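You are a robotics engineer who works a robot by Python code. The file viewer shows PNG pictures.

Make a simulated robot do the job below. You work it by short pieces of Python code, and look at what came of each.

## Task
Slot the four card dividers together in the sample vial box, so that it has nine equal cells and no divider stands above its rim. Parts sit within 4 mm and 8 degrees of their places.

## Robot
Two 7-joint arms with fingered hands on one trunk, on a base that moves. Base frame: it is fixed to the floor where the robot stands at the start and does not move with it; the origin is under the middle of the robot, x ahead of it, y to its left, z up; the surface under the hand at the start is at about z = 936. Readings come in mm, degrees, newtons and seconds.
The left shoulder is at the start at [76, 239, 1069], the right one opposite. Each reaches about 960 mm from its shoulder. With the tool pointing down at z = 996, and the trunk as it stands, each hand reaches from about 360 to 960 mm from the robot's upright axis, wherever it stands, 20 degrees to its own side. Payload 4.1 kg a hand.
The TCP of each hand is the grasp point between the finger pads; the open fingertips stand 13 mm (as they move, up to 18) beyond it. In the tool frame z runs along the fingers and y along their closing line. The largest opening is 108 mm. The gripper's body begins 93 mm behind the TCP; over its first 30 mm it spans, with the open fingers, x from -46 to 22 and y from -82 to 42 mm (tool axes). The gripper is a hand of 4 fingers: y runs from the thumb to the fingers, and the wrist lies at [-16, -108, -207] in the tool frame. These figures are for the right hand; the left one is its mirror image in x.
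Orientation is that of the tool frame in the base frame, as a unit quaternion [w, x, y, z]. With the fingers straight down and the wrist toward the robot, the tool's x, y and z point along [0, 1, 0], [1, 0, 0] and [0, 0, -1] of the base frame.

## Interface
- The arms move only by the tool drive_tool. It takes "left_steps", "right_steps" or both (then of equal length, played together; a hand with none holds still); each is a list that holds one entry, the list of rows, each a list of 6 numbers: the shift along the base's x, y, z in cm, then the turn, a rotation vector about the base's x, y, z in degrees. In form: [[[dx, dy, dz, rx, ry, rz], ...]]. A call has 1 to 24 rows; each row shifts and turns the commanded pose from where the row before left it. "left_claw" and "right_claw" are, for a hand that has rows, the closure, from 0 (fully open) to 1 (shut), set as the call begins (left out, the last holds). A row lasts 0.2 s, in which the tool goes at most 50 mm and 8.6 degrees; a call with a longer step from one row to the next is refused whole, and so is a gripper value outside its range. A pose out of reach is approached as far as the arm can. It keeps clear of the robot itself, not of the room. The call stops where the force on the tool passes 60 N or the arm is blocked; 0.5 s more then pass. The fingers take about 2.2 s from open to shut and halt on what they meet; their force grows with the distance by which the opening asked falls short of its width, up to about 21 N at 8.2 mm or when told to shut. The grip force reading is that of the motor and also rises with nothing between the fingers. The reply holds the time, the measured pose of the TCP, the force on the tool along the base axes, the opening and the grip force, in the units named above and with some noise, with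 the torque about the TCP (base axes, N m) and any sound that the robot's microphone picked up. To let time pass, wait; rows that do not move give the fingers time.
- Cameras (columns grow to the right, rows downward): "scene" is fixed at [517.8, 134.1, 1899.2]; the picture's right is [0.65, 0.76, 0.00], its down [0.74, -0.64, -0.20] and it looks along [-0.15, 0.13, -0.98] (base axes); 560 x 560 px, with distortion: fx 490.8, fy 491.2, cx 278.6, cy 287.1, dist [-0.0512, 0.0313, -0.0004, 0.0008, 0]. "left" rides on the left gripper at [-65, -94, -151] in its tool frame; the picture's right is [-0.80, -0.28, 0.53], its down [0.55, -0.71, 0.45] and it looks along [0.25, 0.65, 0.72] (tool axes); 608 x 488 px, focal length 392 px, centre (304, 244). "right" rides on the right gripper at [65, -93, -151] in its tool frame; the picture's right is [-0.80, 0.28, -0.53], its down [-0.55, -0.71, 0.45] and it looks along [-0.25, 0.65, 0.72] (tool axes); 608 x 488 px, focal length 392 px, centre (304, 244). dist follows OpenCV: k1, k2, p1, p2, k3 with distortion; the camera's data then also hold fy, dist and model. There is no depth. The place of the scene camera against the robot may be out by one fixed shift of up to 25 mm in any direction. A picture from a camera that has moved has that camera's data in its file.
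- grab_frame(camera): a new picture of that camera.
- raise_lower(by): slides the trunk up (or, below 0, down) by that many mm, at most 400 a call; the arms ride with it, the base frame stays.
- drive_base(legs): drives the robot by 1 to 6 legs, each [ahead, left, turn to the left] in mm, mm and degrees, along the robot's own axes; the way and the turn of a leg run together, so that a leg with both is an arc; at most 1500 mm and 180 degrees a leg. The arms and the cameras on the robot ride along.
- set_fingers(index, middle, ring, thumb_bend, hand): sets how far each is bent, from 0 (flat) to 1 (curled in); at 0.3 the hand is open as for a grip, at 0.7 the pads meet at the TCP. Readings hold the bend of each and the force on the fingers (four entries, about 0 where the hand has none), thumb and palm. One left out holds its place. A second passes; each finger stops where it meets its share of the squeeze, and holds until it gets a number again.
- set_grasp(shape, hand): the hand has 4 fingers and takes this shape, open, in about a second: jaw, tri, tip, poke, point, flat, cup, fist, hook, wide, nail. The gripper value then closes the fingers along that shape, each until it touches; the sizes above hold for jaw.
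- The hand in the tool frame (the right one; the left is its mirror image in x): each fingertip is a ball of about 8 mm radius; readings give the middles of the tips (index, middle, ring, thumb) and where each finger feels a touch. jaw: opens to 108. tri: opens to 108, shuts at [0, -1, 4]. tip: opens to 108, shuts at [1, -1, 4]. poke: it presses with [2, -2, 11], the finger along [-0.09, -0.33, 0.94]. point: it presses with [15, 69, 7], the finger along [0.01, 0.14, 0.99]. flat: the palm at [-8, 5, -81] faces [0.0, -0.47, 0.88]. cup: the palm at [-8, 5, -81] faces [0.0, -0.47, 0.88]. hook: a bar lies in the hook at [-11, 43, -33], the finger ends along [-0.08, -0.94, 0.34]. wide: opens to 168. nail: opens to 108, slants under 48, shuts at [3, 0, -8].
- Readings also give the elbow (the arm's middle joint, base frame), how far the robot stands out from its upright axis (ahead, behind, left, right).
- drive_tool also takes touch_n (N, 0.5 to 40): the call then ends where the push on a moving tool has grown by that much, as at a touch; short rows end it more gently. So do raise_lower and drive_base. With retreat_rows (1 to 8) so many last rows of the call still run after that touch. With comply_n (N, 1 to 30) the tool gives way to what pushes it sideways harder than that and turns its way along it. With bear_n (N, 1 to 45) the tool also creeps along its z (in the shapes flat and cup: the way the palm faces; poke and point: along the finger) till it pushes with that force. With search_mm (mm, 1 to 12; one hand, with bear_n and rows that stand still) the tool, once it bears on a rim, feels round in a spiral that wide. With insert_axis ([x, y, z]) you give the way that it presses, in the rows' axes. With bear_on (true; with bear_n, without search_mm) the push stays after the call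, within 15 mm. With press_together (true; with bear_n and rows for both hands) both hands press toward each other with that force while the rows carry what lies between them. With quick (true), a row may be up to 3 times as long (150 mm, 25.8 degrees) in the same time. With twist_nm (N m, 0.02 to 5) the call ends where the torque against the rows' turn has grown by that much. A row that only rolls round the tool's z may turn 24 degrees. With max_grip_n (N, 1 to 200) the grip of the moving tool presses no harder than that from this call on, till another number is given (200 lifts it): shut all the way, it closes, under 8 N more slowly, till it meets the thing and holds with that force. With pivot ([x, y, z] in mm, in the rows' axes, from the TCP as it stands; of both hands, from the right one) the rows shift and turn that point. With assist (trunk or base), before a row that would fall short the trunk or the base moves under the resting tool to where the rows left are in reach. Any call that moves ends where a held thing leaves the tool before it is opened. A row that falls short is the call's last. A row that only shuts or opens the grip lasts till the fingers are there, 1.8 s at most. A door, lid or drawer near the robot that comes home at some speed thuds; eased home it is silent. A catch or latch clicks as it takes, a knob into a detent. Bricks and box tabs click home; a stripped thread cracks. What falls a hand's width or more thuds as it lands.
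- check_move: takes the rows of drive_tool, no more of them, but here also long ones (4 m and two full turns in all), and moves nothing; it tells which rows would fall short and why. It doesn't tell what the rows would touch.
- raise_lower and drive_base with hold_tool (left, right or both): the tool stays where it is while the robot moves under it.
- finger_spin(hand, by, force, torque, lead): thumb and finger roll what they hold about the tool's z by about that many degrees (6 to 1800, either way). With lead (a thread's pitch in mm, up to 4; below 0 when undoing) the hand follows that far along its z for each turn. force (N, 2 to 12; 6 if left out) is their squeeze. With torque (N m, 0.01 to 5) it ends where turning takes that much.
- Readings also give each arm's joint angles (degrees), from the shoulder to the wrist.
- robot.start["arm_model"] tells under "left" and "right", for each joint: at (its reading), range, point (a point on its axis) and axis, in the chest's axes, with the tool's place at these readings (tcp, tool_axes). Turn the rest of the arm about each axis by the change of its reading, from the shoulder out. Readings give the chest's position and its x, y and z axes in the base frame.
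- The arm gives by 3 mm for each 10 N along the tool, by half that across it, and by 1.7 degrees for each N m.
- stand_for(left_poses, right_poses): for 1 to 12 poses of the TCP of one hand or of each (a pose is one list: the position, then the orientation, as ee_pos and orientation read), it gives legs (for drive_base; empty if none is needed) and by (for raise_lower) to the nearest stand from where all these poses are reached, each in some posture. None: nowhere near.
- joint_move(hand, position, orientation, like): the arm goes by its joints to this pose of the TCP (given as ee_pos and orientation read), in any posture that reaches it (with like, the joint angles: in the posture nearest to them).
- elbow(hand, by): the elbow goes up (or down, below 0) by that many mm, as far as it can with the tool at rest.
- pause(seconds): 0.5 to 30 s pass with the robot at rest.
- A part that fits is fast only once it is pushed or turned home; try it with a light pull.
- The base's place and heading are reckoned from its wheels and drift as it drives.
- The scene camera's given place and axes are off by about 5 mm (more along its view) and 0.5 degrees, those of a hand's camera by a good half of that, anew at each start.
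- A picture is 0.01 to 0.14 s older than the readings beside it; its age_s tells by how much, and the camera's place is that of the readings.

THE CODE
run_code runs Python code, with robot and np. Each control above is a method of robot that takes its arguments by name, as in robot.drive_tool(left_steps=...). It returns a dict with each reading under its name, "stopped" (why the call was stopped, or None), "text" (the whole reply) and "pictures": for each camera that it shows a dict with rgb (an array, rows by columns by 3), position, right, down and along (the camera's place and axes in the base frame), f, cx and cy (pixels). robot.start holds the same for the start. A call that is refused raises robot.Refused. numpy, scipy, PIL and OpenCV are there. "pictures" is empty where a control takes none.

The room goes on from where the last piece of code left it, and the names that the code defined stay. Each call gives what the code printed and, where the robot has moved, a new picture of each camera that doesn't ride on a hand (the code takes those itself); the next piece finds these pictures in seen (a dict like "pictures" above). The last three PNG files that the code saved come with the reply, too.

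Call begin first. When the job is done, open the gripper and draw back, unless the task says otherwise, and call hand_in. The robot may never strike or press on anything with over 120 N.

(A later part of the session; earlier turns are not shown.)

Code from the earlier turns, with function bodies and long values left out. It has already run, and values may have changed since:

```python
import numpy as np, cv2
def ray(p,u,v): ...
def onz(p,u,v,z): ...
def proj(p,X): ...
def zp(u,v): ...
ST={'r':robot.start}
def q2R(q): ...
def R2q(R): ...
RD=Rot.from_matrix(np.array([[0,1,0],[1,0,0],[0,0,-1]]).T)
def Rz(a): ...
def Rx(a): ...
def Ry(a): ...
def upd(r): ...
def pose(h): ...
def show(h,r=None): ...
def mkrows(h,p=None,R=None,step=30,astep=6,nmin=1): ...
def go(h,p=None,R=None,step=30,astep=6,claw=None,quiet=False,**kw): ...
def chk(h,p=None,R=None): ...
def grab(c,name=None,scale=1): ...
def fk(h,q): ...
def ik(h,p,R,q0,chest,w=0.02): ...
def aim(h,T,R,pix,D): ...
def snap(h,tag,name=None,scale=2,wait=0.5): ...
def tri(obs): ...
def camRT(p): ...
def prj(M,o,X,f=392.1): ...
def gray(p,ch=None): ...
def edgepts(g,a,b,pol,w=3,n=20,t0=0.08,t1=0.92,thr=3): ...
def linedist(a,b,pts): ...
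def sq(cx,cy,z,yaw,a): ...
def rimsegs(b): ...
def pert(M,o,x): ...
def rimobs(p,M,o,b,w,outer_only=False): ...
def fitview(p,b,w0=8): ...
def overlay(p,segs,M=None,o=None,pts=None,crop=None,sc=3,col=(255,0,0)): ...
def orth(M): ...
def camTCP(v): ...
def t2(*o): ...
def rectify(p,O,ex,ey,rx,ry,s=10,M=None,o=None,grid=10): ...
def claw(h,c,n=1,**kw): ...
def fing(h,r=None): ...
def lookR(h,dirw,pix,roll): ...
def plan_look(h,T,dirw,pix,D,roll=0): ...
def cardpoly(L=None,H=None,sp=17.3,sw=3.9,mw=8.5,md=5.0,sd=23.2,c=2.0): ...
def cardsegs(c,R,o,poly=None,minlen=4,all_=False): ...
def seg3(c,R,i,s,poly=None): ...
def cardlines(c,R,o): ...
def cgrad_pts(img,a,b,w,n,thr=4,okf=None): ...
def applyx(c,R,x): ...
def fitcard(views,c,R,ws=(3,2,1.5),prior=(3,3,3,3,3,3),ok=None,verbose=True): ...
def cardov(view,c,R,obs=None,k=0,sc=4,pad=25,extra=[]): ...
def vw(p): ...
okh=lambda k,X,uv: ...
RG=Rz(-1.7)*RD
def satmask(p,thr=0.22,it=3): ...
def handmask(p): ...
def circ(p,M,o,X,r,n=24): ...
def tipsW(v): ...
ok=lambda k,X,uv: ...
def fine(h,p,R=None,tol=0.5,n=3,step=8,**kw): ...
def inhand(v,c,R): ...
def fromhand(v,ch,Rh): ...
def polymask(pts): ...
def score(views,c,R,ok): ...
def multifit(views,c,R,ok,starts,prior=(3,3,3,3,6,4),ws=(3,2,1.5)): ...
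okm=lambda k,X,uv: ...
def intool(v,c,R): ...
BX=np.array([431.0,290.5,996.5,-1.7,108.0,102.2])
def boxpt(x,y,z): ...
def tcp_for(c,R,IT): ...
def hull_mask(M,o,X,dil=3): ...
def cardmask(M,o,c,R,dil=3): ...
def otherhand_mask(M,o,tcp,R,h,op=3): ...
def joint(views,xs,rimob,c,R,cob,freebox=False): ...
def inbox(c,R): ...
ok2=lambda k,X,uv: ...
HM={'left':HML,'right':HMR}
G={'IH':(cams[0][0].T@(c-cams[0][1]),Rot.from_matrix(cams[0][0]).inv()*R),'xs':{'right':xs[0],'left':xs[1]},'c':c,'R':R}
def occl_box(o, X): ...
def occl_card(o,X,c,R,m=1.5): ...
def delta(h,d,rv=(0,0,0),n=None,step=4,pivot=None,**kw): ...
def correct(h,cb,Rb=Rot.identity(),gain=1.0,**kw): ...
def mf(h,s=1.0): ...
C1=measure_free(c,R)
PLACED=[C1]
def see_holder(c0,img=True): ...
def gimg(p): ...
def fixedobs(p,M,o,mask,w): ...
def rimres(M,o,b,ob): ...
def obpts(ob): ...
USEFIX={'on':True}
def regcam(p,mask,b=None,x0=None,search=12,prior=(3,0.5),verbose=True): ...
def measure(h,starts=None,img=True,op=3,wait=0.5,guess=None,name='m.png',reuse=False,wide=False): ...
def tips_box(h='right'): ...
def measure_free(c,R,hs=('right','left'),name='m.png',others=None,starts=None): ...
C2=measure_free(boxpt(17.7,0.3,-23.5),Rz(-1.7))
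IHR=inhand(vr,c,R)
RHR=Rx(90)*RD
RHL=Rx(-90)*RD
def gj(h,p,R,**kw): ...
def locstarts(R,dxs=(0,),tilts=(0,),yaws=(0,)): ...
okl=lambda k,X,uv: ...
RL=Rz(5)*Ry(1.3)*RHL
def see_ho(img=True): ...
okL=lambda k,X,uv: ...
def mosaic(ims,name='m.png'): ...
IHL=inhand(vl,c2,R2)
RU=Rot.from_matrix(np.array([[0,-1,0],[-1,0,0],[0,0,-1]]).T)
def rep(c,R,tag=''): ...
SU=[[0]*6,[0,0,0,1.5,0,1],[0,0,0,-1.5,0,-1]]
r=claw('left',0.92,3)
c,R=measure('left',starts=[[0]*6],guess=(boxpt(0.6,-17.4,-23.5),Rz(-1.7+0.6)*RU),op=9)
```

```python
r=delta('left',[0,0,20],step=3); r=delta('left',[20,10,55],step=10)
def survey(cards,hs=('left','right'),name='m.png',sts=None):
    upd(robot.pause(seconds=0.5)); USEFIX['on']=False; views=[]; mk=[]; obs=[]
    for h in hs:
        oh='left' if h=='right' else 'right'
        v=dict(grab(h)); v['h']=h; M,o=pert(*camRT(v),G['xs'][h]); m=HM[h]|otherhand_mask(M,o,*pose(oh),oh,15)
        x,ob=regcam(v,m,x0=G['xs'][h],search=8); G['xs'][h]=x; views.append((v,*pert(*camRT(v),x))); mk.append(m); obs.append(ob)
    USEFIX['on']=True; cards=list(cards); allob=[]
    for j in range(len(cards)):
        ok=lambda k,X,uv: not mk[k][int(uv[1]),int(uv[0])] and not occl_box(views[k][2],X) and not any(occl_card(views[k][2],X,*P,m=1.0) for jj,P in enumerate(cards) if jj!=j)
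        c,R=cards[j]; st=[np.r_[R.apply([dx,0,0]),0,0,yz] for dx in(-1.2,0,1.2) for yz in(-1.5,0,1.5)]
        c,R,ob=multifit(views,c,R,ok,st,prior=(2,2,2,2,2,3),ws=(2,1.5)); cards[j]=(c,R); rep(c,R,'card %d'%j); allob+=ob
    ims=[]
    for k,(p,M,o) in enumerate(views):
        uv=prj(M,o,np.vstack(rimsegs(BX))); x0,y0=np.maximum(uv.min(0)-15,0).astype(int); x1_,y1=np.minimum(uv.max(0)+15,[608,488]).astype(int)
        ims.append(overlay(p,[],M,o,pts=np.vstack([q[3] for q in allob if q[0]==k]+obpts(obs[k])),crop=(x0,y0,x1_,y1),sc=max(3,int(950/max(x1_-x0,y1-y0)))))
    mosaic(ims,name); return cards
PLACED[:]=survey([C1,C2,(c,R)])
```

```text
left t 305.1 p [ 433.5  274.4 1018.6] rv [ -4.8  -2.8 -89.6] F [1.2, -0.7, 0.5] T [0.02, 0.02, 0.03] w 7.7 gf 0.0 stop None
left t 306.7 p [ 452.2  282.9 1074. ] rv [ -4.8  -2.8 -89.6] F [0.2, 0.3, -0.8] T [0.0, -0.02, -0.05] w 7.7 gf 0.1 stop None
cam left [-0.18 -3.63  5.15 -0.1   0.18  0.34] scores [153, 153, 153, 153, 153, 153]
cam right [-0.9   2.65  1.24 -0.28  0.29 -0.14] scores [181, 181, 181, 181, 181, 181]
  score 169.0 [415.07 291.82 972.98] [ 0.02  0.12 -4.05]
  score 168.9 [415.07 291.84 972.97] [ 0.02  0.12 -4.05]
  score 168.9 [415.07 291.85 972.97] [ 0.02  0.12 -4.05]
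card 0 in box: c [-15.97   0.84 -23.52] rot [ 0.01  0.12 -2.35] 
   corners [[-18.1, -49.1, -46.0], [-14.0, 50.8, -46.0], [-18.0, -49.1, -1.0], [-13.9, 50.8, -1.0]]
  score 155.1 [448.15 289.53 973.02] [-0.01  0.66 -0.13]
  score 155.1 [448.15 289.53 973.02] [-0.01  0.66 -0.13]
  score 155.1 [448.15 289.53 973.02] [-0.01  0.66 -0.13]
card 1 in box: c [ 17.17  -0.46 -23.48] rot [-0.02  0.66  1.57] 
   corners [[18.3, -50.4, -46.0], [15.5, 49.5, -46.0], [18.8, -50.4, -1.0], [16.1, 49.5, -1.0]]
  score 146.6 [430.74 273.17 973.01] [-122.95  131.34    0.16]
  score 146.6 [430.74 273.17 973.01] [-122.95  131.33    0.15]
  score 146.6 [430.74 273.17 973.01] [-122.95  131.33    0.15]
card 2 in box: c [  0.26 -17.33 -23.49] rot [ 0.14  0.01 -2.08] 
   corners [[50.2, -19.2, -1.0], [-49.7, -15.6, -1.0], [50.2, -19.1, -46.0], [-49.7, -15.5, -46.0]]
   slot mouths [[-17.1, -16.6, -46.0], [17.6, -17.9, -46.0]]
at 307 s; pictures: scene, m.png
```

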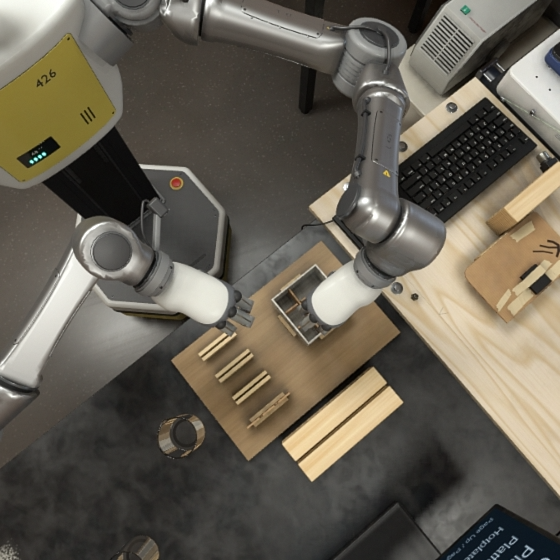

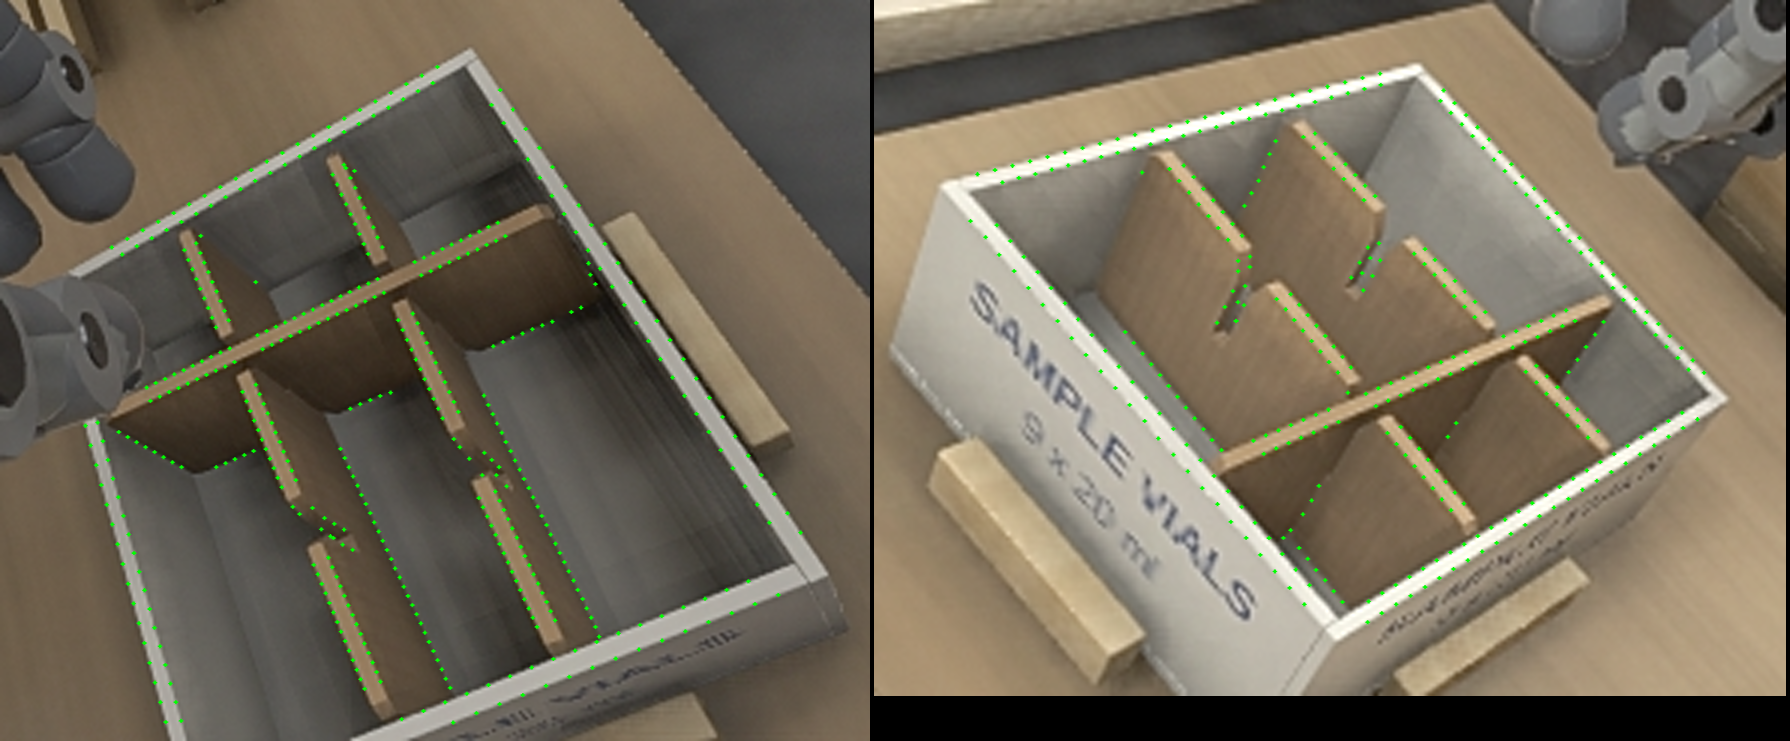

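```python
r=gj('left',[440,320,1180],Rz(-60)*RD,step=20)
r=gj('left',[410,320,1230],Rx(-45)*RD)
r=gj('left',[400,270,1230],RHL)
r=claw('left',0.72); r=claw('right',0.8)
r=gj('right',[450,120,1110],RG,step=20)
r=gj('right',[528,107,1065],RG,step=20); r=go('right',[528,107,1015],RG,step=12)
c,R,d=see_holder([528,107,973],False)
r=delta('right',d,step=4)
c,R,d=see_holder([528,107,973],True)
```

```text
left t 309.5 p [ 438.6  321.  1180.4] rv [ -0.2   0.2 -59.9] F [0.1, -0.8, -0.3] T [0.03, 0.01, -0.01] w 7.7 gf 0.0 stop None
    [68.3, 63.8, -38.6, 111.5, 96.1, -75.8, 2.4] elbow [169.8, 644.8, 1257.5] chest z 1243.4
left t 312.7 p [ 411.5  320.2 1229.6] rv [-44.8  -0.1   0.2] F [0.0, 0.0, -0.6] T [-0.05, 0.06, 0.02] w 7.7 gf 0.1 stop None
    [53.3, 77.4, -30.2, 128.6, 80.5, -54.5, 83.3] elbow [80.3, 710.1, 1243.9] chest z 1237.9
left t 314.7 p [ 400.7  267.5 1232.5] rv [-89.9   0.3   0.2] F [0.1, -1.3, -0.3] T [-0.03, -0.01, 0.0] w 7.7 gf 0.1 stop None
    [27.5, 58.7, -19.4, 131.4, 62.2, -24.7, 102.3] elbow [49.2, 678.3, 1075.7] chest z 1237.9
right t 318.1 p [ 450.1  117.9 1110.2] rv [ 0.   0.2 -1.3] F [-0.9, -0.5, -0.2] T [0.01, 0.0, -0.02] w 19.4 gf 0.0 stop None
    [79.9, 38.5, -64.0, 115.8, 52.9, -97.6, 88.7] elbow [268.7, -224.1, 1239.9] chest z 1239.8
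right t 319.6 p [ 527.   105.3 1064.7] rv [-0.2 -0.4 -1.6] F [0.5, -0.6, 0.2] T [0.05, 0.0, 0.0] w 19.4 gf 0.0 stop None
    [77.1, 36.0, -66.9, 101.1, 47.5, -87.4, 80.2] elbow [266.7, -213.0, 1216.6] chest z 1239.8
right t 320.9 p [ 531.3  108.7 1016.4] rv [ 0.2  0.  -2.3] F [-0.2, 0.4, 0.1] T [0.03, -0.02, 0.02] w 19.4 gf 0.1 stop None
  score 51.2 [527.44 107.36 973.84] [ 0.02  0.01 -1.75]
  score 27.3 [526.85 107.59 969.28] [-0.    0.   -1.78]
  score 26.3 [530.73 106.99 973.19] [ 0.01  0.   -1.79]
needed move [ -1.47  -2.12 -23.58] [ 0.06 -0.61  0.27]
right t 322.9 p [528.2 103.5 993.6] rv [ 0.1 -0.1 -2.3] F [0.7, 0.2, 0.0] T [0.0, 0.02, -0.02] w 19.4 gf 0.1 stop None
  score 48.5 [527.33 107.15 972.84] [ 0.   -0.01 -1.69]
  score 30.5 [530.4  106.92 972.65] [-0.01 -0.02 -1.69]
  score 29.4 [523.9  107.7  973.28] [ 0.02 -0.   -1.97]
needed move [-0.23  1.59 -0.94] [ 0.11 -0.65  0.34]
at 323 s; pictures: scene, m.png
```

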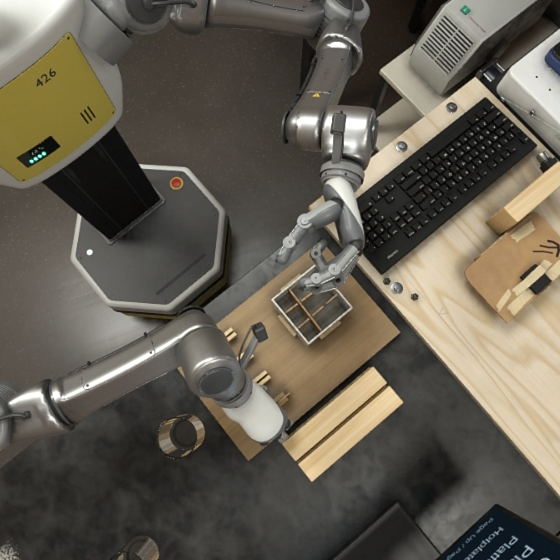

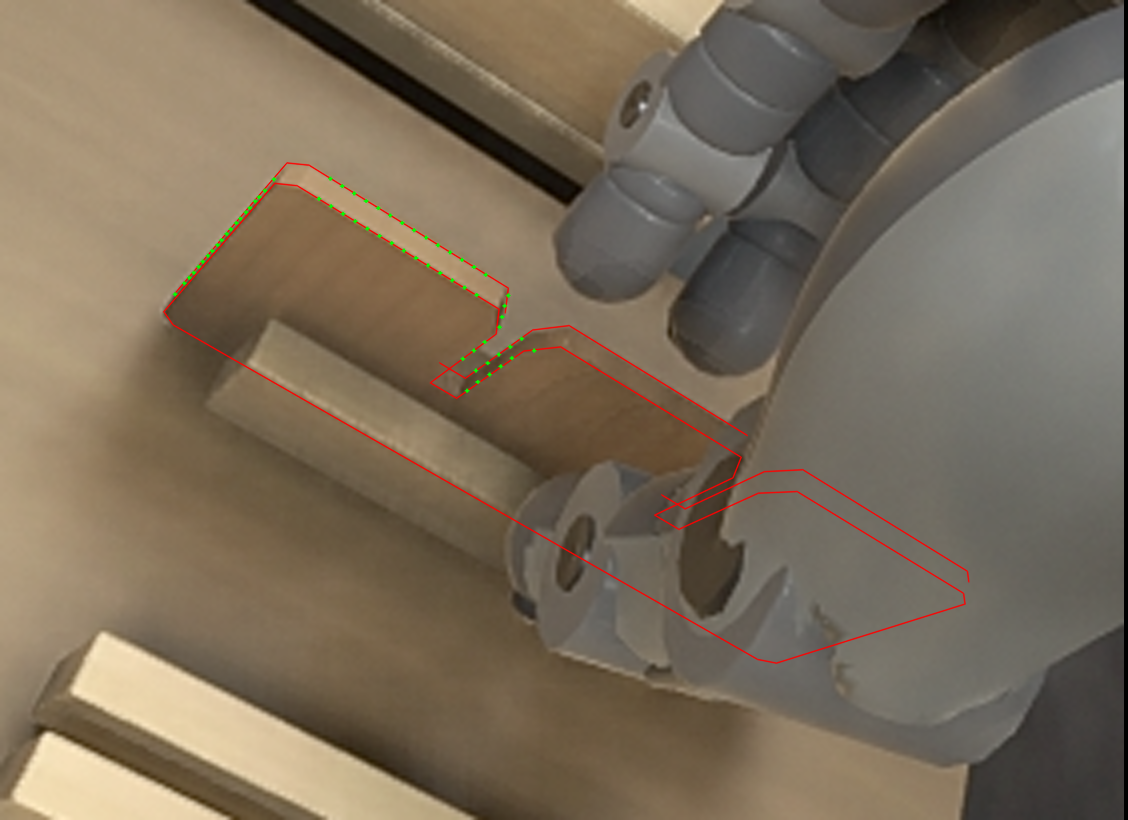

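```python
r=delta('right',[0,1.0,-0.7],n=2)
c,R,d=see_holder([527.4,107,973],False)
r=claw('right',1.0,1,max_grip_n=8); r=upd(robot.pause(seconds=1.0)); fing('right'); print(r.get('right_touch'),r['right_mean force'])
ff=r['right_finger forces']; assert ff[0]>1 and ff[1]>1 and ff[4]>3
r=delta('right',[0,0,24],step=4); r=delta('right',[0,0,60],step=10); fing('right')
r=gj('right',[440,100,1200],RD,step=20)
r=gj('right',[415,85,1225],Rx(45)*RD,astep=4)
r=gj('right',[400,85,1230],RHR,astep=4)
r=gj('left',[398,175,1230],RL,step=15)
vl=snap('left','ho'); vr=snap('right','ho'); fing('right'); fing('left')
c,R=fromhand(vr,*IHR)
c,R,ob=multifit([vw(vr)],c,R,okm,locstarts(R,(-2,0,2),(-4,0,4),(-3,0,3)),prior=(3,3,3,4,4,6))
IHR=inhand(vr,c,R); print('right tool', intool(vr,c,R)[0].round(2),(R*Rx(90).inv()).as_rotvec(degrees=True).round(1))
a=cardov(vw(vr),c,R,ob,pad=30); b=overlay(vl,cardlines(c,R,vl['position']),crop=(250,240,480,440),sc=4); mosaic([a,b])
```

```text
right t 324.2 p [528.4 107.1 991.4] rv [ 0.1 -0.1 -2.1] F [0.3, 0.0, -0.2] T [-0.04, 0.0, 0.02] w 19.4 gf 0.0 stop None
  score 46.9 [526.67 107.74 972.89] [ 0.01  0.   -1.82]
  score 33.2 [526.73 107.69 977.26] [ 0.    0.   -2.02]
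  score 28.6 [523.66 107.97 973.07] [ 0.03 -0.02 -1.76]
needed move [-1.37  0.81  1.38] [ 0.08 -0.57  0.36]
right tri w 0.0 gf 8.2 tips [[8.7, 6.9, 5.2], [-9.6, 7.5, 3.7], [-26.6, -3.8, -70.7], [1.8, -8.0, 3.4]] bend [0.7, 0.7, 1.0, 0.7] ff [4.0, 3.5, 0.1, 0.0, 7.3, 0.0]
[[8.6, 1.1, 4.6], [-8.8, 1.1, 4.8], None, [0.8, -2.2, 3.6]] [0.13, -0.1, -0.05]
right t 329.1 p [ 529.1  106.1 1015.5] rv [ 0.   0.  -2.3] F [-0.2, 0.1, -0.7] T [-0.01, 0.0, -0.04] w 0.0 gf 8.3 stop None
right t 330.8 p [ 527.5  105.7 1077. ] rv [ 0.   0.  -2.3] F [0.6, 0.7, 0.2] T [0.04, 0.01, -0.01] w 0.0 gf 8.3 stop None
right tri w 0.0 gf 8.3 tips [[8.8, 5.7, 4.9], [-9.6, 7.5, 3.7], [-26.6, -3.8, -70.7], [1.8, -8.0, 3.4]] bend [0.7, 0.7, 1.0, 0.7] ff [3.9, 3.2, 0.0, 0.0, 7.0, 0.0]
right t 332.9 p [ 439.   100.3 1199.3] rv [ 0.3 -0.2  0.3] F [0.0, 0.0, 0.8] T [-0.02, 0.01, -0.02] w 0.0 gf 7.8 stop None
    [85.9, 42.5, -57.2, 116.9, 62.3, -101.1, 85.0] elbow [260.5, -234.7, 1292.8] chest z 1241.1
right t 335.8 p [ 415.9   84.1 1224. ] rv [44.6  0.4 -0.2] F [-0.2, 1.2, -0.3] T [-0.01, 0.03, 0.01] w 0.0 gf 7.8 stop None
    [60.3, 53.0, -34.5, 129.4, 60.9, -71.9, 97.3] elbow [191.4, -342.9, 1181.8] chest z 1239.5
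right t 338.7 p [ 401.4   86.1 1231.1] rv [90.3 -0.5  0.1] F [-0.3, 0.3, -0.2] T [0.02, 0.0, 0.0] w 0.0 gf 7.6 stop None
    [30.8, 37.0, -20.3, 132.3, 45.8, -41.6, 104.6] elbow [104.7, -307.3, 996.1] chest z 1239.5
left t 341.4 p [ 398.2  179.1 1229. ] rv [-90.1  -2.9   4.7] F [-0.1, 0.7, -0.2] T [-0.01, 0.01, 0.02] w 27.8 gf 0.1 stop None
    [30.6, 37.1, -23.6, 134.4, 34.5, -43.9, 114.2] elbow [101.0, 575.3, 993.6] chest z 1239.5
right tri w 0.0 gf 7.6 tips [[9.9, 6.5, 3.6], [-10.0, 6.0, 4.4], [-26.6, -3.8, -70.7], [0.7, -8.8, 2.7]] bend [0.7, 0.7, 1.0, 0.69] ff [4.2, 3.1, 0.1, 0.1, 7.4, 0.0]
left tri w 27.8 gf 0.0 tips [[-9.5, 22.1, 4.6], [8.7, 23.3, 4.9], [26.8, -8.1, -59.9], [0.5, -24.7, 3.2]] bend [0.59, 0.59, 0.95, 0.59] ff [0.1, 0.0, 0.0, 0.0, 0.1, 0.0]
  score 77.6 [ 398.57  105.14 1234.19] [92.36  2.08  4.05]
  score 77.5 [ 398.49  104.98 1234.18] [92.2   2.14  4.  ]
  score 75.8 [ 397.6   103.24 1234.42] [91.3   2.31  3.42]
right tool [ 2.62 -2.7  18.74] [ 2.4 -1.2  3.9]
at 342 s; pictures: scene, m.png
```

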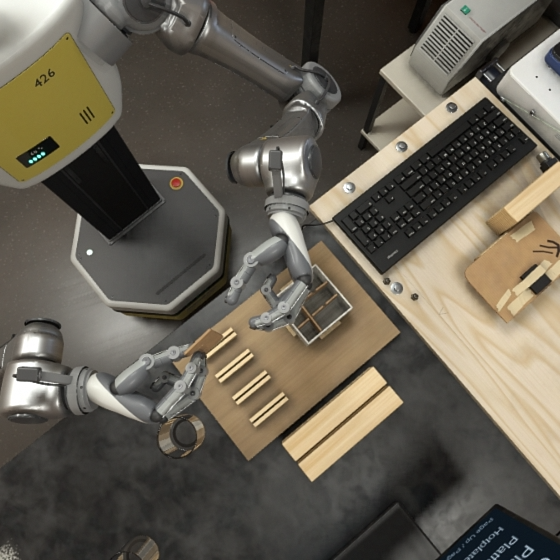

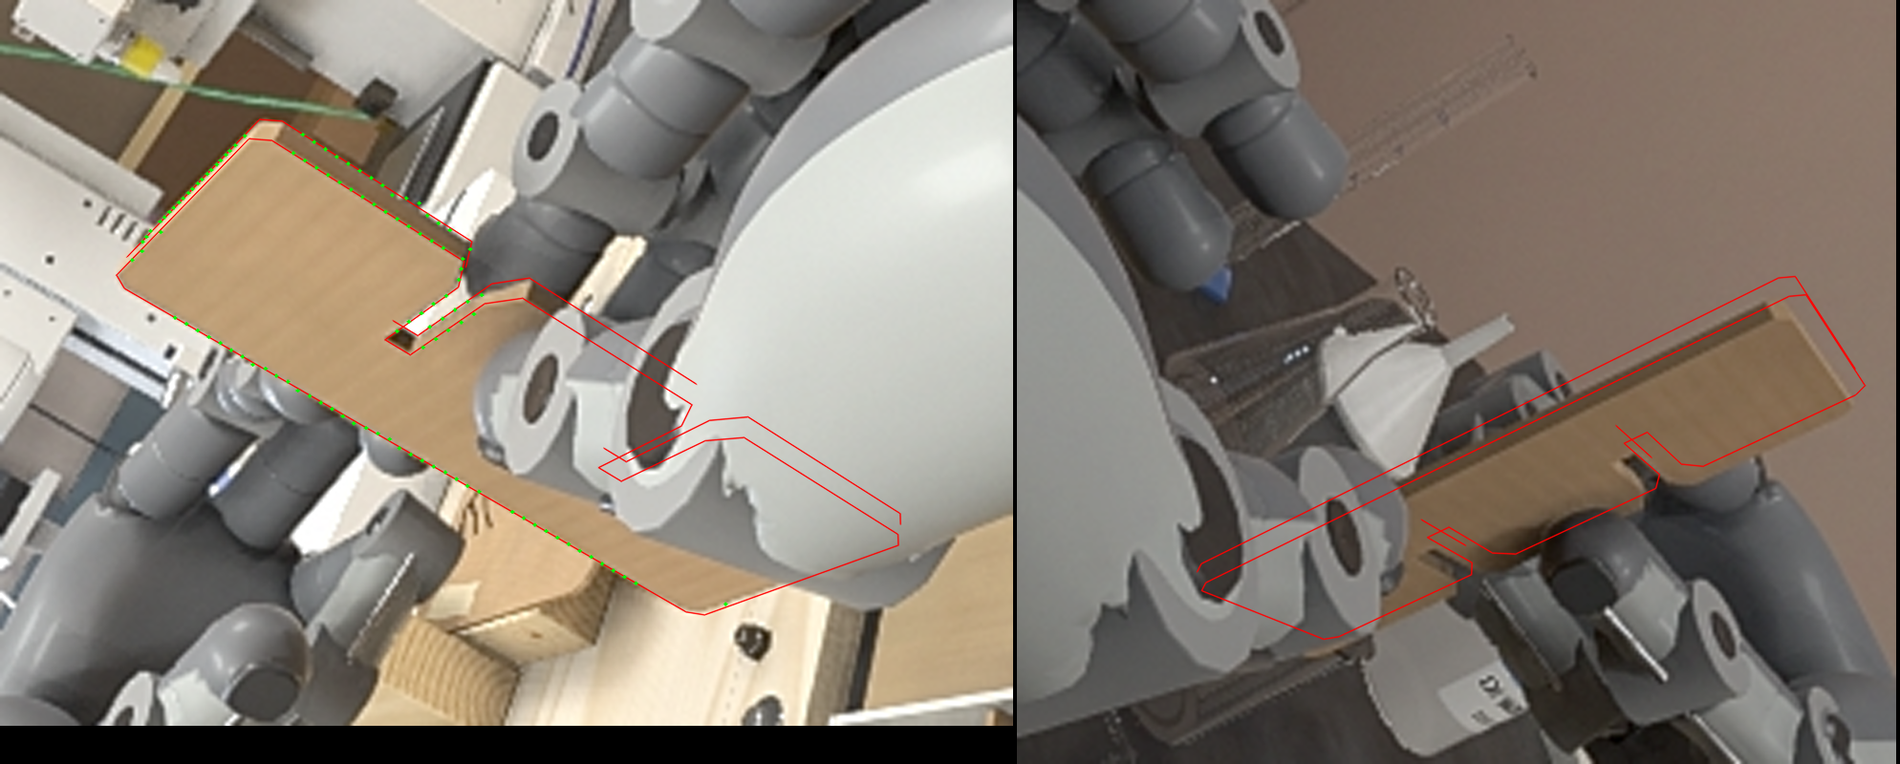

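```python
def see_left(c,R,spread=(-3,0,3)):
    vl=snap('left','ho'); ry=(c-vl['position']); ry/=np.linalg.norm(ry)
    st=[np.r_[np.array([dx,0,dz]),0,0,0] for dx in spread for dz in spread]
    c2,R2,ob2=multifit([vw(vl)],c,R,okl,st,prior=(2,1.5,2,.5,.5,.5),ws=(2.5,1.5))
    cw,Rw=fromhand(vl,*IHL); print('needed',(c2-cw).round(2),(R2*Rw.inv()).as_rotvec(degrees=True).round(1))
    mosaic([cardov(vw(vl),c2,R2,ob2,pad=40)])
    return c2,R2,c2-cw
c2,R2,d=see_left(c+[-1.5,-1,-3],R)
```

```text
score 71.5 [ 397.33  104.15 1230.29] [92.3   2.36  3.6 ]
  score 63.7 [ 397.15  104.24 1234.23] [92.4   2.43  3.52]
  score 55.8 [ 397.46  104.03 1228.09] [92.36  2.33  3.61]
needed [  0.89 -56.41   0.66] [ 0.5 -0.8  3.2]
at 343 s; pictures: scene, m.png
```

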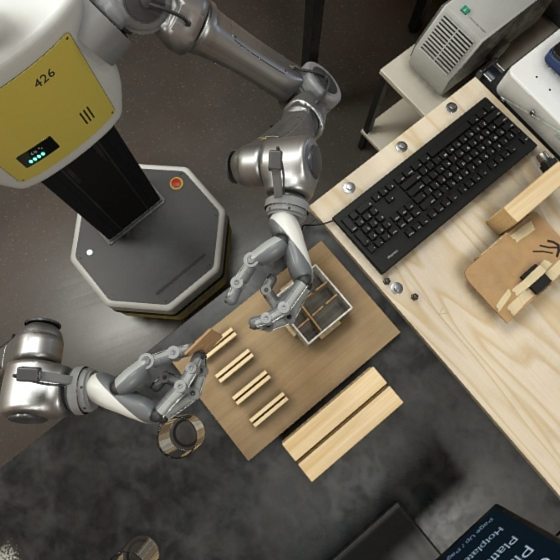

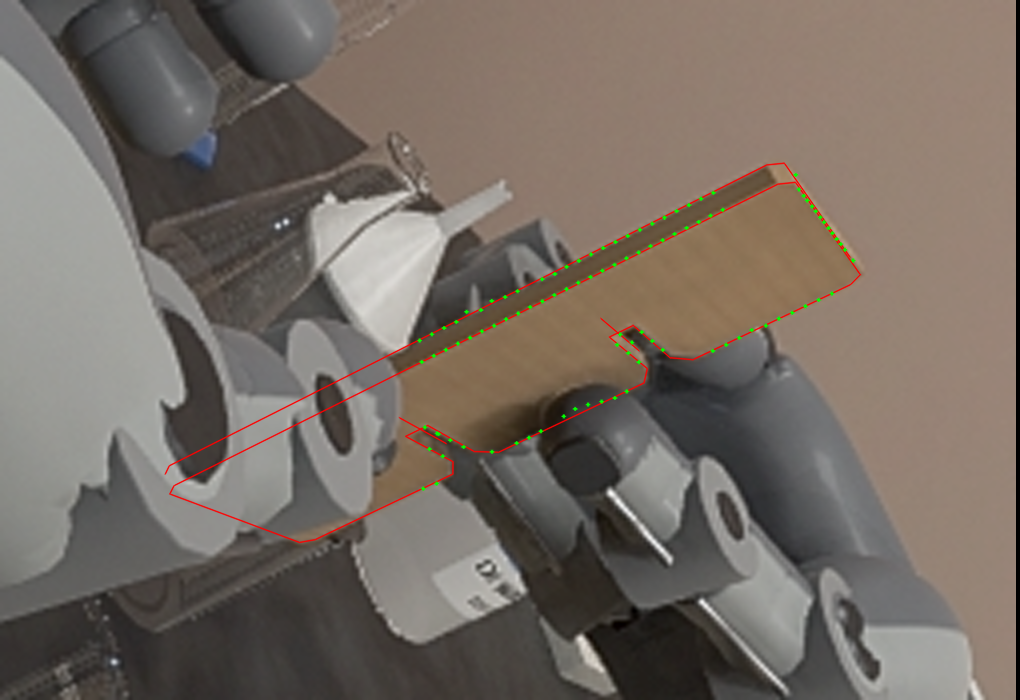

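```python
r=delta('left',[0,-30,0.5],step=8); r=delta('left',[0,-26.4,0],step=3,touch_n=3)
c2,R2,d=see_left(c2,R2,(-2,0,2))
```

```text
left t 344.4 p [ 398.1  146.2 1229.7] rv [-90.1  -2.9   4.7] F [-0.6, -0.6, -1.0] T [-0.02, 0.0, 0.02] w 27.8 gf 0.0 stop None
left t 346.6 p [ 399.7  119.7 1231.1] rv [-89.8  -3.1   4.5] F [-0.7, -0.4, 0.1] T [-0.04, 0.01, 0.01] w 27.8 gf 0.0 stop None
  score 47.5 [ 397.58  103.81 1229.54] [91.86  1.87  3.14]
  score 47.5 [ 397.55  104.02 1229.63] [92.2   1.89  3.14]
  score 47.1 [ 397.74  103.8  1229.49] [92.21  1.86  3.16]
needed [ 1.95  1.8  -1.53] [ 0.1 -0.7  2.7]
at 347 s; pictures: scene, m.png
```

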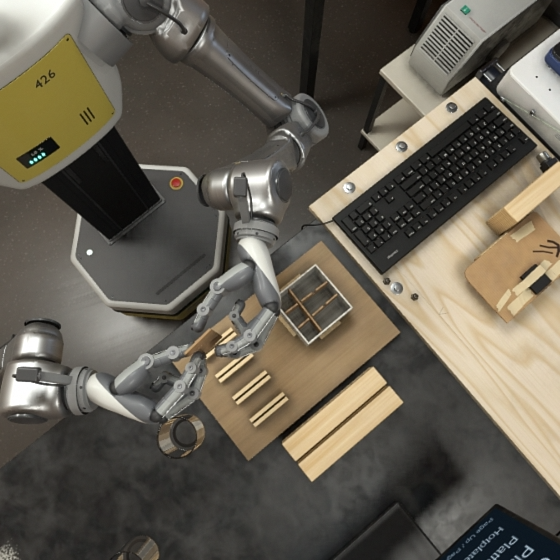

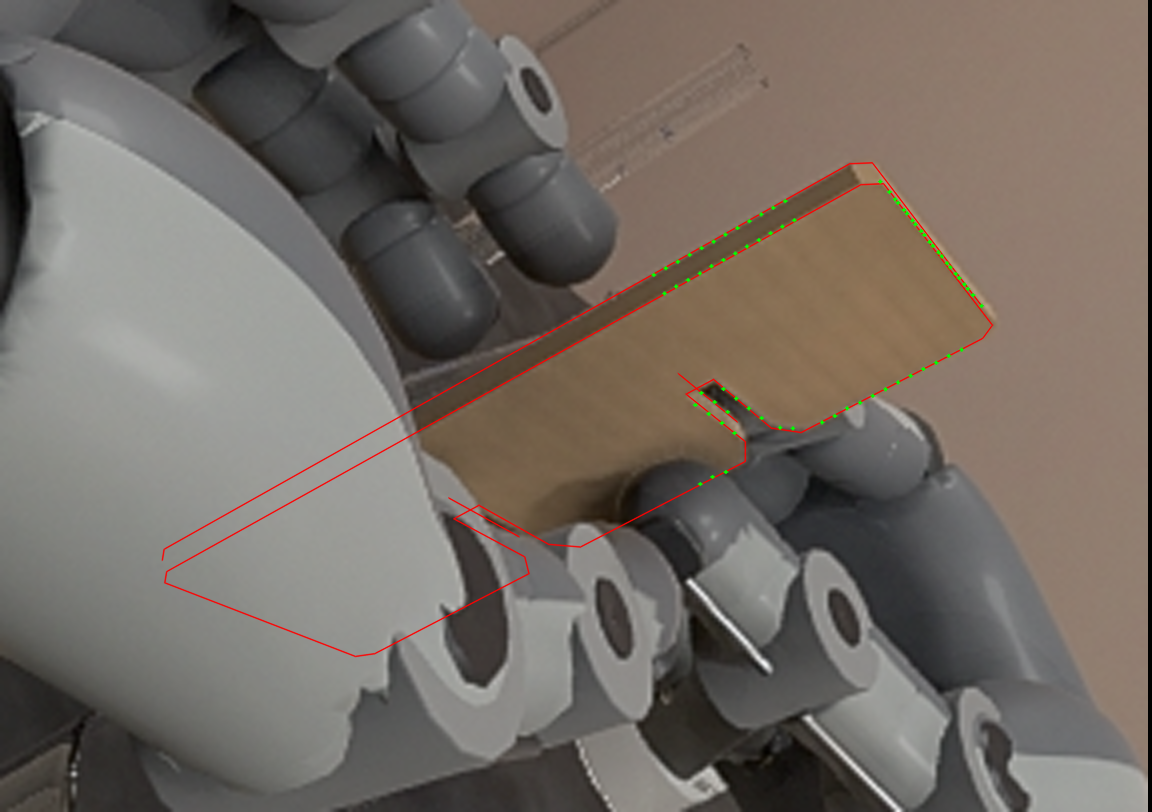

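```python
r=delta('left',[0.9,1.3,-1.0],n=3)
r=claw('left',1.0,1,max_grip_n=7); r=upd(robot.pause(seconds=1.0)); fing('left'); fing('right'); print(r.get('left_touch'),r.get('right_touch'),r['left_mean force'],r['right_mean force'])
vl=snap('left','ho'); vr=snap('right','ho')
a=overlay(vr,[],crop=(150,240,400,460),sc=4); b=overlay(vl,[],crop=(220,230,460,430),sc=4); mosaic([a,b])
```

```text
left t 348.3 p [ 399.   123.7 1229.5] rv [-90.   -3.    4.7] F [1.4, -0.2, -0.1] T [0.03, 0.02, -0.01] w 27.8 gf 0.1 stop None
left tri w 1.0 gf 6.4 tips [[-8.9, 5.5, 3.6], [7.7, 6.1, 3.4], [27.3, -5.9, -69.4], [-1.2, -10.1, 3.1]] bend [0.7, 0.71, 1.0, 0.68] ff [3.7, 2.3, 0.0, 0.1, 5.5, 0.1]
right tri w 0.0 gf 7.7 tips [[11.0, 5.9, 4.3], [-9.1, 6.8, 3.9], [-26.6, -3.8, -70.7], [0.7, -8.8, 2.7]] bend [0.7, 0.7, 1.0, 0.7] ff [3.6, 3.0, 0.0, 0.1, 7.1, 0.1]
[[-9.2, -0.8, 4.2], [9.7, 0.5, 2.6], None, [-1.6, -4.5, 3.3]] [[9.6, -0.1, 4.1], [-10.2, 1.1, 3.1], None, [0.9, -2.6, 4.3]] [0.2, -0.61, 0.48] [-0.36, 0.63, -0.2]
at 352 s; pictures: scene, m.png
```

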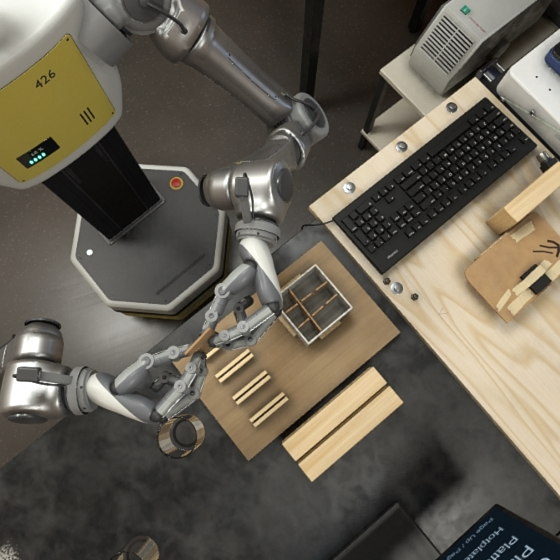

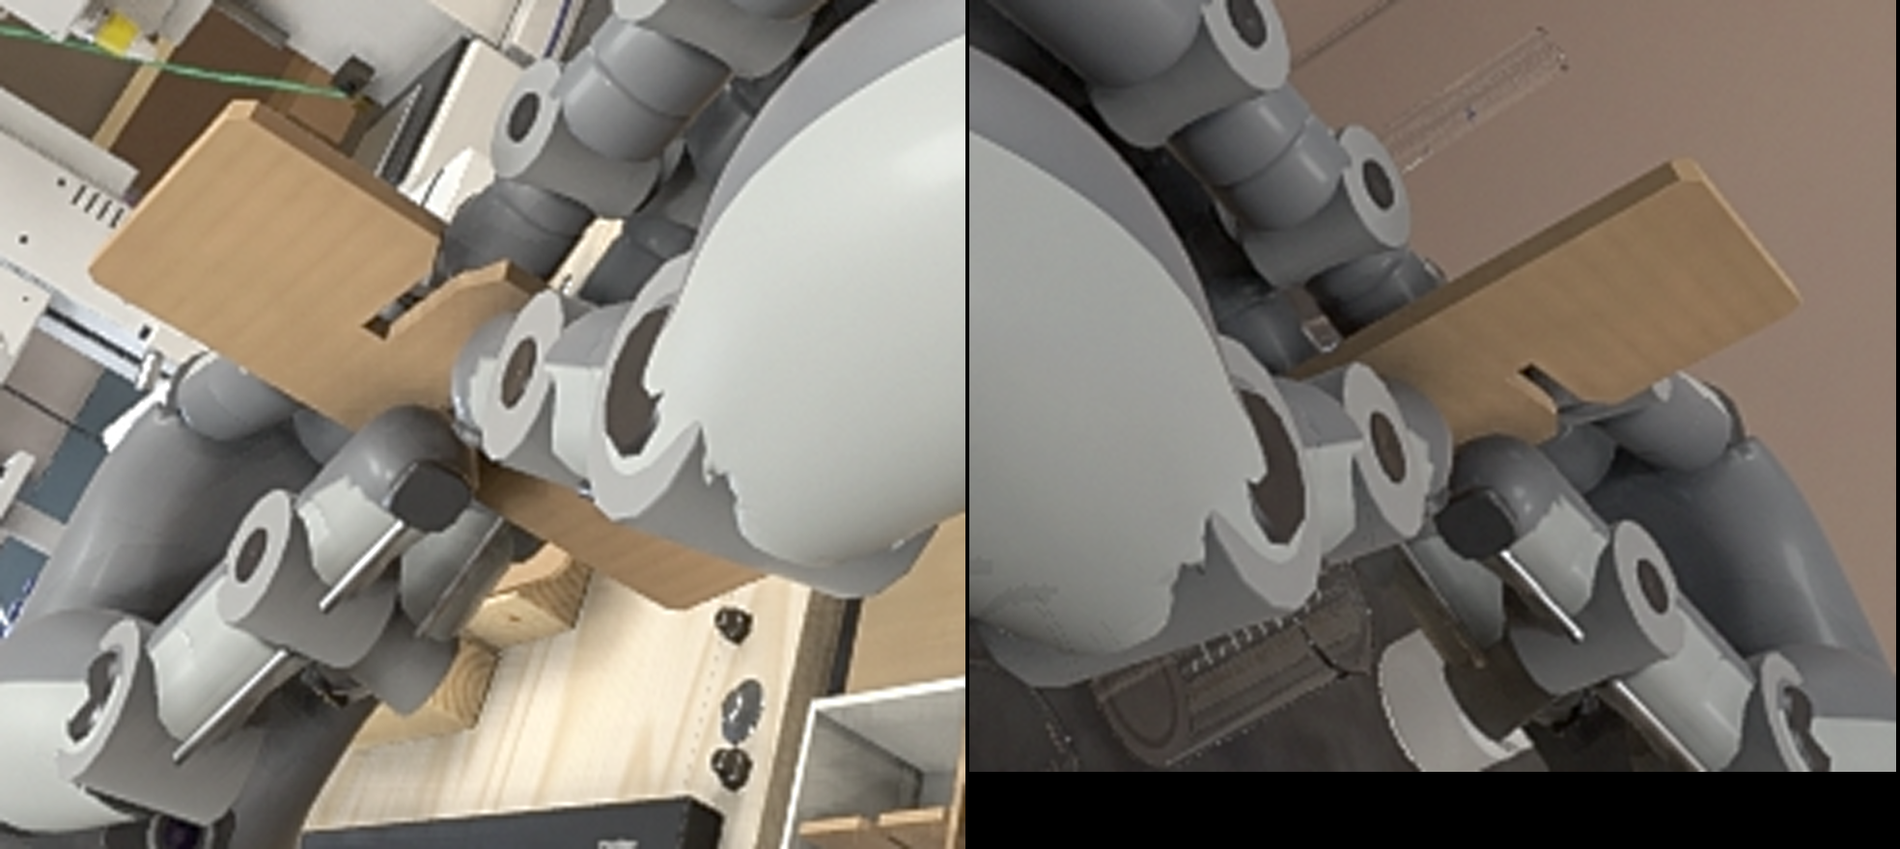

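```python
r=claw('right',0.78,2); fing('left'); fing('right')
r=delta('right',[0,-40,0],step=5); r=delta('right',[0,-40,0],step=15); fing('left')
vl=snap('left','ho')
c0,R0=fromhand(vl,*IHL)
st=[np.r_[R0.apply([dx,dy,0]),R0.apply([0,ty,0])] for dx in(-1.5,0,1.5) for dy in(-1.5,1.5) for ty in(-3,0,3)]
c2,R2,ob2=multifit([vw(vl)],c0,R0,okL,st,prior=(1.5,1.5,1.5,4,4,4),ws=(2.5,1.5))
ct,Rt=intool(vl,c2,R2); print('card in left tool',ct.round(2),'axes',Rt.as_matrix().round(3).T.tolist())
mosaic([cardov(vw(vl),c2,R2,ob2,pad=30)])
ITL2=(ct,Rt); IHL2=inhand(vl,c2,R2)
```

```text
left tri w 0.1 gf 6.8 tips [[-9.2, 3.9, 4.9], [9.2, 6.6, 3.9], [26.8, -4.4, -71.3], [-1.2, -10.1, 3.1]] bend [0.71, 0.7, 1.0, 0.69] ff [3.4, 2.1, 0.0, 0.0, 5.4, 0.1]
right tri w 23.2 gf 0.0 tips [[9.9, 19.1, 4.1], [-9.2, 18.6, 4.2], [-26.9, -8.2, -61.1], [-0.7, -21.5, 3.2]] bend [0.62, 0.61, 0.95, 0.61] ff [0.0, 0.0, 0.1, 0.0, 0.0, 0.0]
right t 356.5 p [ 401.3   45.  1231.4] rv [90.3 -0.3  0.1] F [-0.5, -0.1, 0.0] T [-0.01, 0.02, 0.0] w 23.2 gf 0.0 stop None
right t 357.6 p [ 403.     5.6 1232.3] rv [90.4 -0.3  0. ] F [-0.1, 0.2, 0.4] T [0.03, -0.01, -0.06] w 23.2 gf 0.0 stop None
left tri w 0.6 gf 7.4 tips [[-10.1, 4.7, 4.7], [9.2, 6.6, 3.9], [26.8, -4.4, -71.3], [-1.2, -10.1, 3.1]] bend [0.71, 0.71, 1.0, 0.68] ff [3.0, 2.4, 0.0, 0.0, 5.5, 0.0]
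  score 65.6 [ 396.4   103.67 1230.92] [91.22 -1.06  2.49]
  score 65.6 [ 396.41  103.64 1230.92] [91.22 -1.07  2.48]
  score 63.7 [ 396.51  103.45 1231.64] [92.63 -0.56  1.75]
card in left tool [-1.55 -3.59 15.78] axes [[-0.058, 0.996, 0.07], [-0.998, -0.06, 0.019], [0.023, -0.068, 0.997]]
at 358 s; pictures: scene, m.png
```

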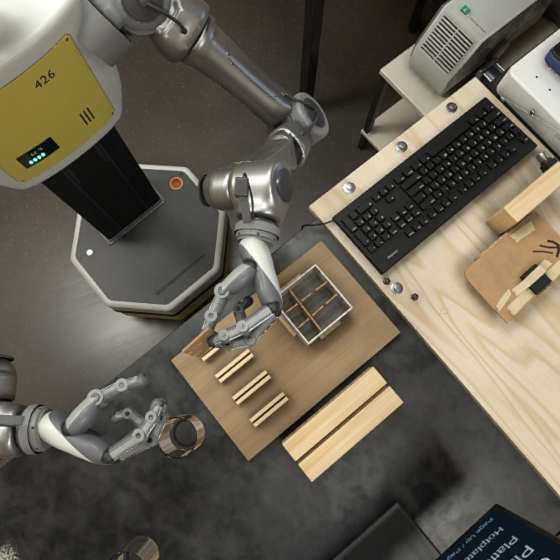

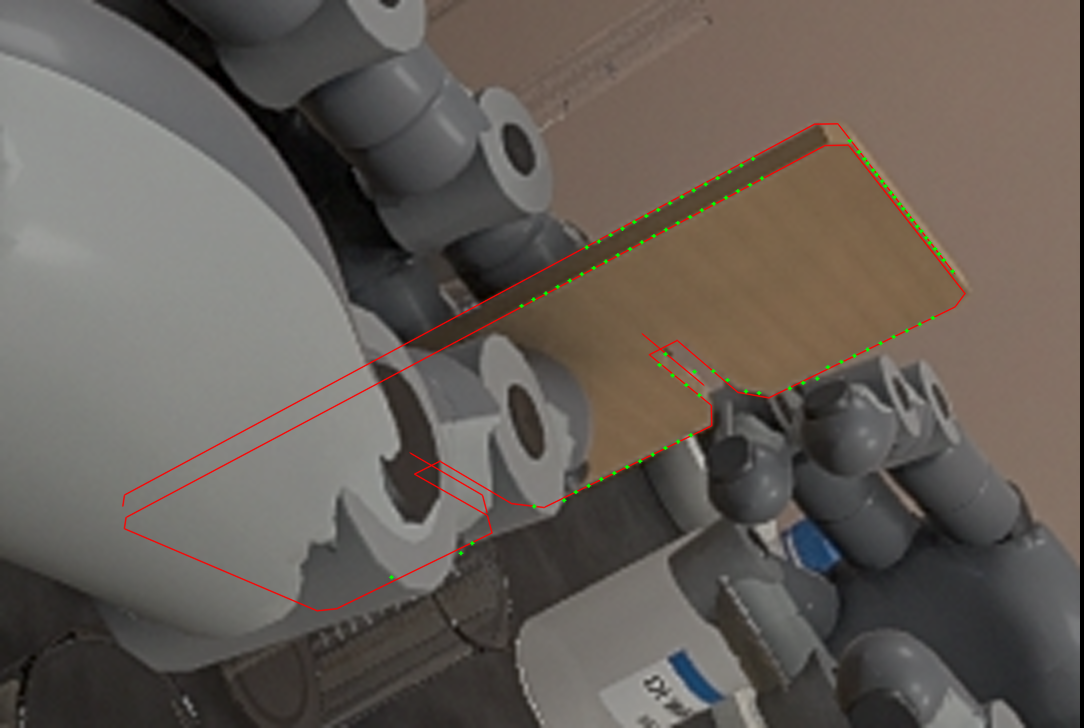

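```python
r=gj('right',[400,0,1230],Rx(45)*RD); r=gj('right',[400,10,1200],RD)
r=gj('left',[400,200,1230],RL,step=20)
r=gj('left',[420,260,1220],Rx(-45)*RD,astep=4,step=20); 
pt,Rt=tcp_for(boxpt(0.6,17.5,22.5+15),Rz(-1.7-1.5)*RU,ITL2); print(pt,(Rt*RD.inv()).as_rotvec(degrees=True))
r=gj('left',[pt[0],pt[1],1180],Rz(-45)*RD,astep=4,step=20)
r=gj('left',[pt[0],pt[1],1130],Rt,astep=4,step=20); fing('left')
r=gj('left',pt+[0,1,3],Rt,step=10)
r=claw('right',0.9)
PO,RO=plan_look('right',boxpt(0,10,5),[0.6,0.27,-0.7],(150,260),330,0)
r=gj('right',PO+[0,-40,30],RO,step=20); r=gj('right',PO,RO,step=12)
G['IH']=IHL2; G['xs']['left']=np.array([0,-2.5,4,-0.2,0.1,0.3])
c,R=measure('left',wide=True)
```

```text
right t 360.2 p [ 399.1    2.5 1229.9] rv [44.7 -0.2  0.2] F [0.2, -0.6, -0.5] T [0.0, -0.03, 0.0] w 23.2 gf 0.1 stop None
    [54.1, 67.7, -28.4, 132.5, 71.6, -63.6, 91.1] elbow [122.1, -415.2, 1210.3] chest z 1238.8
right t 362.3 p [ 400.9    9.4 1200.1] rv [ 0.2  0.  -0.2] F [0.0, 0.1, 0.5] T [0.0, 0.01, 0.04] w 23.2 gf 0.1 stop None
    [81.4, 56.9, -52.5, 129.6, 67.6, -100.1, 84.5] elbow [211.9, -323.3, 1296.0] chest z 1237.8
left t 363.8 p [ 399.2  199.4 1229. ] rv [-90.   -3.    4.7] F [-0.3, -0.7, 0.1] T [0.03, 0.0, 0.03] w 0.2 gf 6.9 stop None
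    [29.6, 40.2, -21.5, 134.6, 38.2, -42.1, 113.2] elbow [93.7, 592.6, 999.3] chest z 1237.8
left t 366.7 p [ 418.5  258.4 1220.2] rv [-44.9  -0.2   0.4] F [0.9, -0.2, -0.1] T [-0.02, -0.01, 0.02] w 0.1 gf 7.3 stop None
    [56.3, 66.8, -33.0, 129.7, 69.6, -61.2, 91.2] elbow [129.8, 674.4, 1214.1] chest z 1238.2
[ 434.04029645  305.47990782 1049.95346856] [ -4.09258     -2.06338018 -89.76553902]
left t 370.5 p [ 435.   307.3 1181.2] rv [  0.   0. -45.] F [-0.1, -0.7, -0.2] T [0.01, 0.04, 0.0] w 0.2 gf 7.4 stop None
    [70.2, 64.9, -42.9, 118.0, 85.4, -74.3, 23.6] elbow [165.7, 647.1, 1266.7] chest z 1238.3
left t 373.4 p [ 434.3  303.1 1128.3] rv [ -4.5  -2.  -90. ] F [-0.4, 0.1, -0.1] T [-0.02, -0.02, -0.02] w 0.0 gf 7.5 stop None
    [64.8, 56.8, -37.2, 100.6, 111.3, -80.8, -33.1] elbow [189.2, 618.0, 1219.8] chest z 1243.9
left tri w 0.0 gf 7.5 tips [[-10.1, 4.7, 4.7], [9.1, 5.9, 3.6], [26.8, -4.4, -71.3], [-1.2, -10.1, 3.1]] bend [0.7, 0.71, 1.0, 0.69] ff [2.9, 2.0, 0.0, 0.1, 5.2, 0.0]
left t 375.5 p [ 435.   308.  1052.4] rv [ -3.9  -1.9 -89.7] F [0.0, 1.1, -0.4] T [0.0, 0.02, 0.02] w 0.0 gf 7.3 stop None
    [58.1, 55.5, -39.2, 101.6, 106.2, -76.7, -37.0] elbow [178.2, 624.2, 1180.4] chest z 1243.9
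[ 367.  192. 1118.] [  4. -14.  19.] [ 77.  35. -70. 131.  34. -92.  88.] 0.0 elbow [ 271. -210. 1220.] wrist [ 226.  121. 1291.]
right t 379.7 p [ 365.6  152.7 1150.8] rv [  3.3 -14.1  19.3] F [-0.4, 0.1, 0.1] T [0.03, 0.0, -0.01] w 12.5 gf 0.1 stop None
    [76.8, 41.7, -64.7, 136.5, 38.3, -92.7, 85.7] elbow [255.3, -246.6, 1238.2] chest z 1250.7
right t 381.9 p [ 369.8  192.5 1116. ] rv [  3.8 -14.4  19.6] F [0.3, 0.8, 0.4] T [-0.02, 0.02, 0.01] w 12.5 gf 0.1 stop None
    [76.1, 35.2, -68.7, 132.1, 32.7, -92.8, 87.0] elbow [265.7, -213.9, 1210.2] chest z 1243.6
cam left [-2.78 -2.67  3.41 -0.22  0.15  0.29] scores [190, 190, 190, 190, 190, 90]
cam right [-1.13  4.07  0.08 -0.14  0.38 -0.03] scores [222, 222, 222, 222, 222, 222]
  score 119.4 [ 433.28  309.26 1035.09] [ 122.03 -131.15    1.58]
  score 119.4 [ 433.28  309.25 1035.09] [ 122.02 -131.16    1.57]
  score 119.4 [ 433.28  309.26 1035.09] [ 122.02 -131.15    1.57]
med 0.09 in box: c [ 1.74 18.81 38.57] rot [-1.3  -0.14 -2.44] 
   corners [[51.6, 17.2, 61.2], [-48.3, 21.5, 60.9], [51.7, 16.2, 16.2], [-48.2, 20.4, 15.9]]
   slot mouths [[-15.6, 19.0, 16.0], [19.2, 17.6, 16.1]]
left tri w 0.0 gf 6.4 tips [[-10.1, 4.7, 4.7], [9.1, 5.9, 3.6], [26.8, -4.4, -71.3], [-1.2, -10.1, 3.1]] bend [0.7, 0.7, 1.0, 0.69] ff [3.0, 1.9, 0.0, 0.0, 5.0, 0.1]
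at 382 s; pictures: scene, m.png
```

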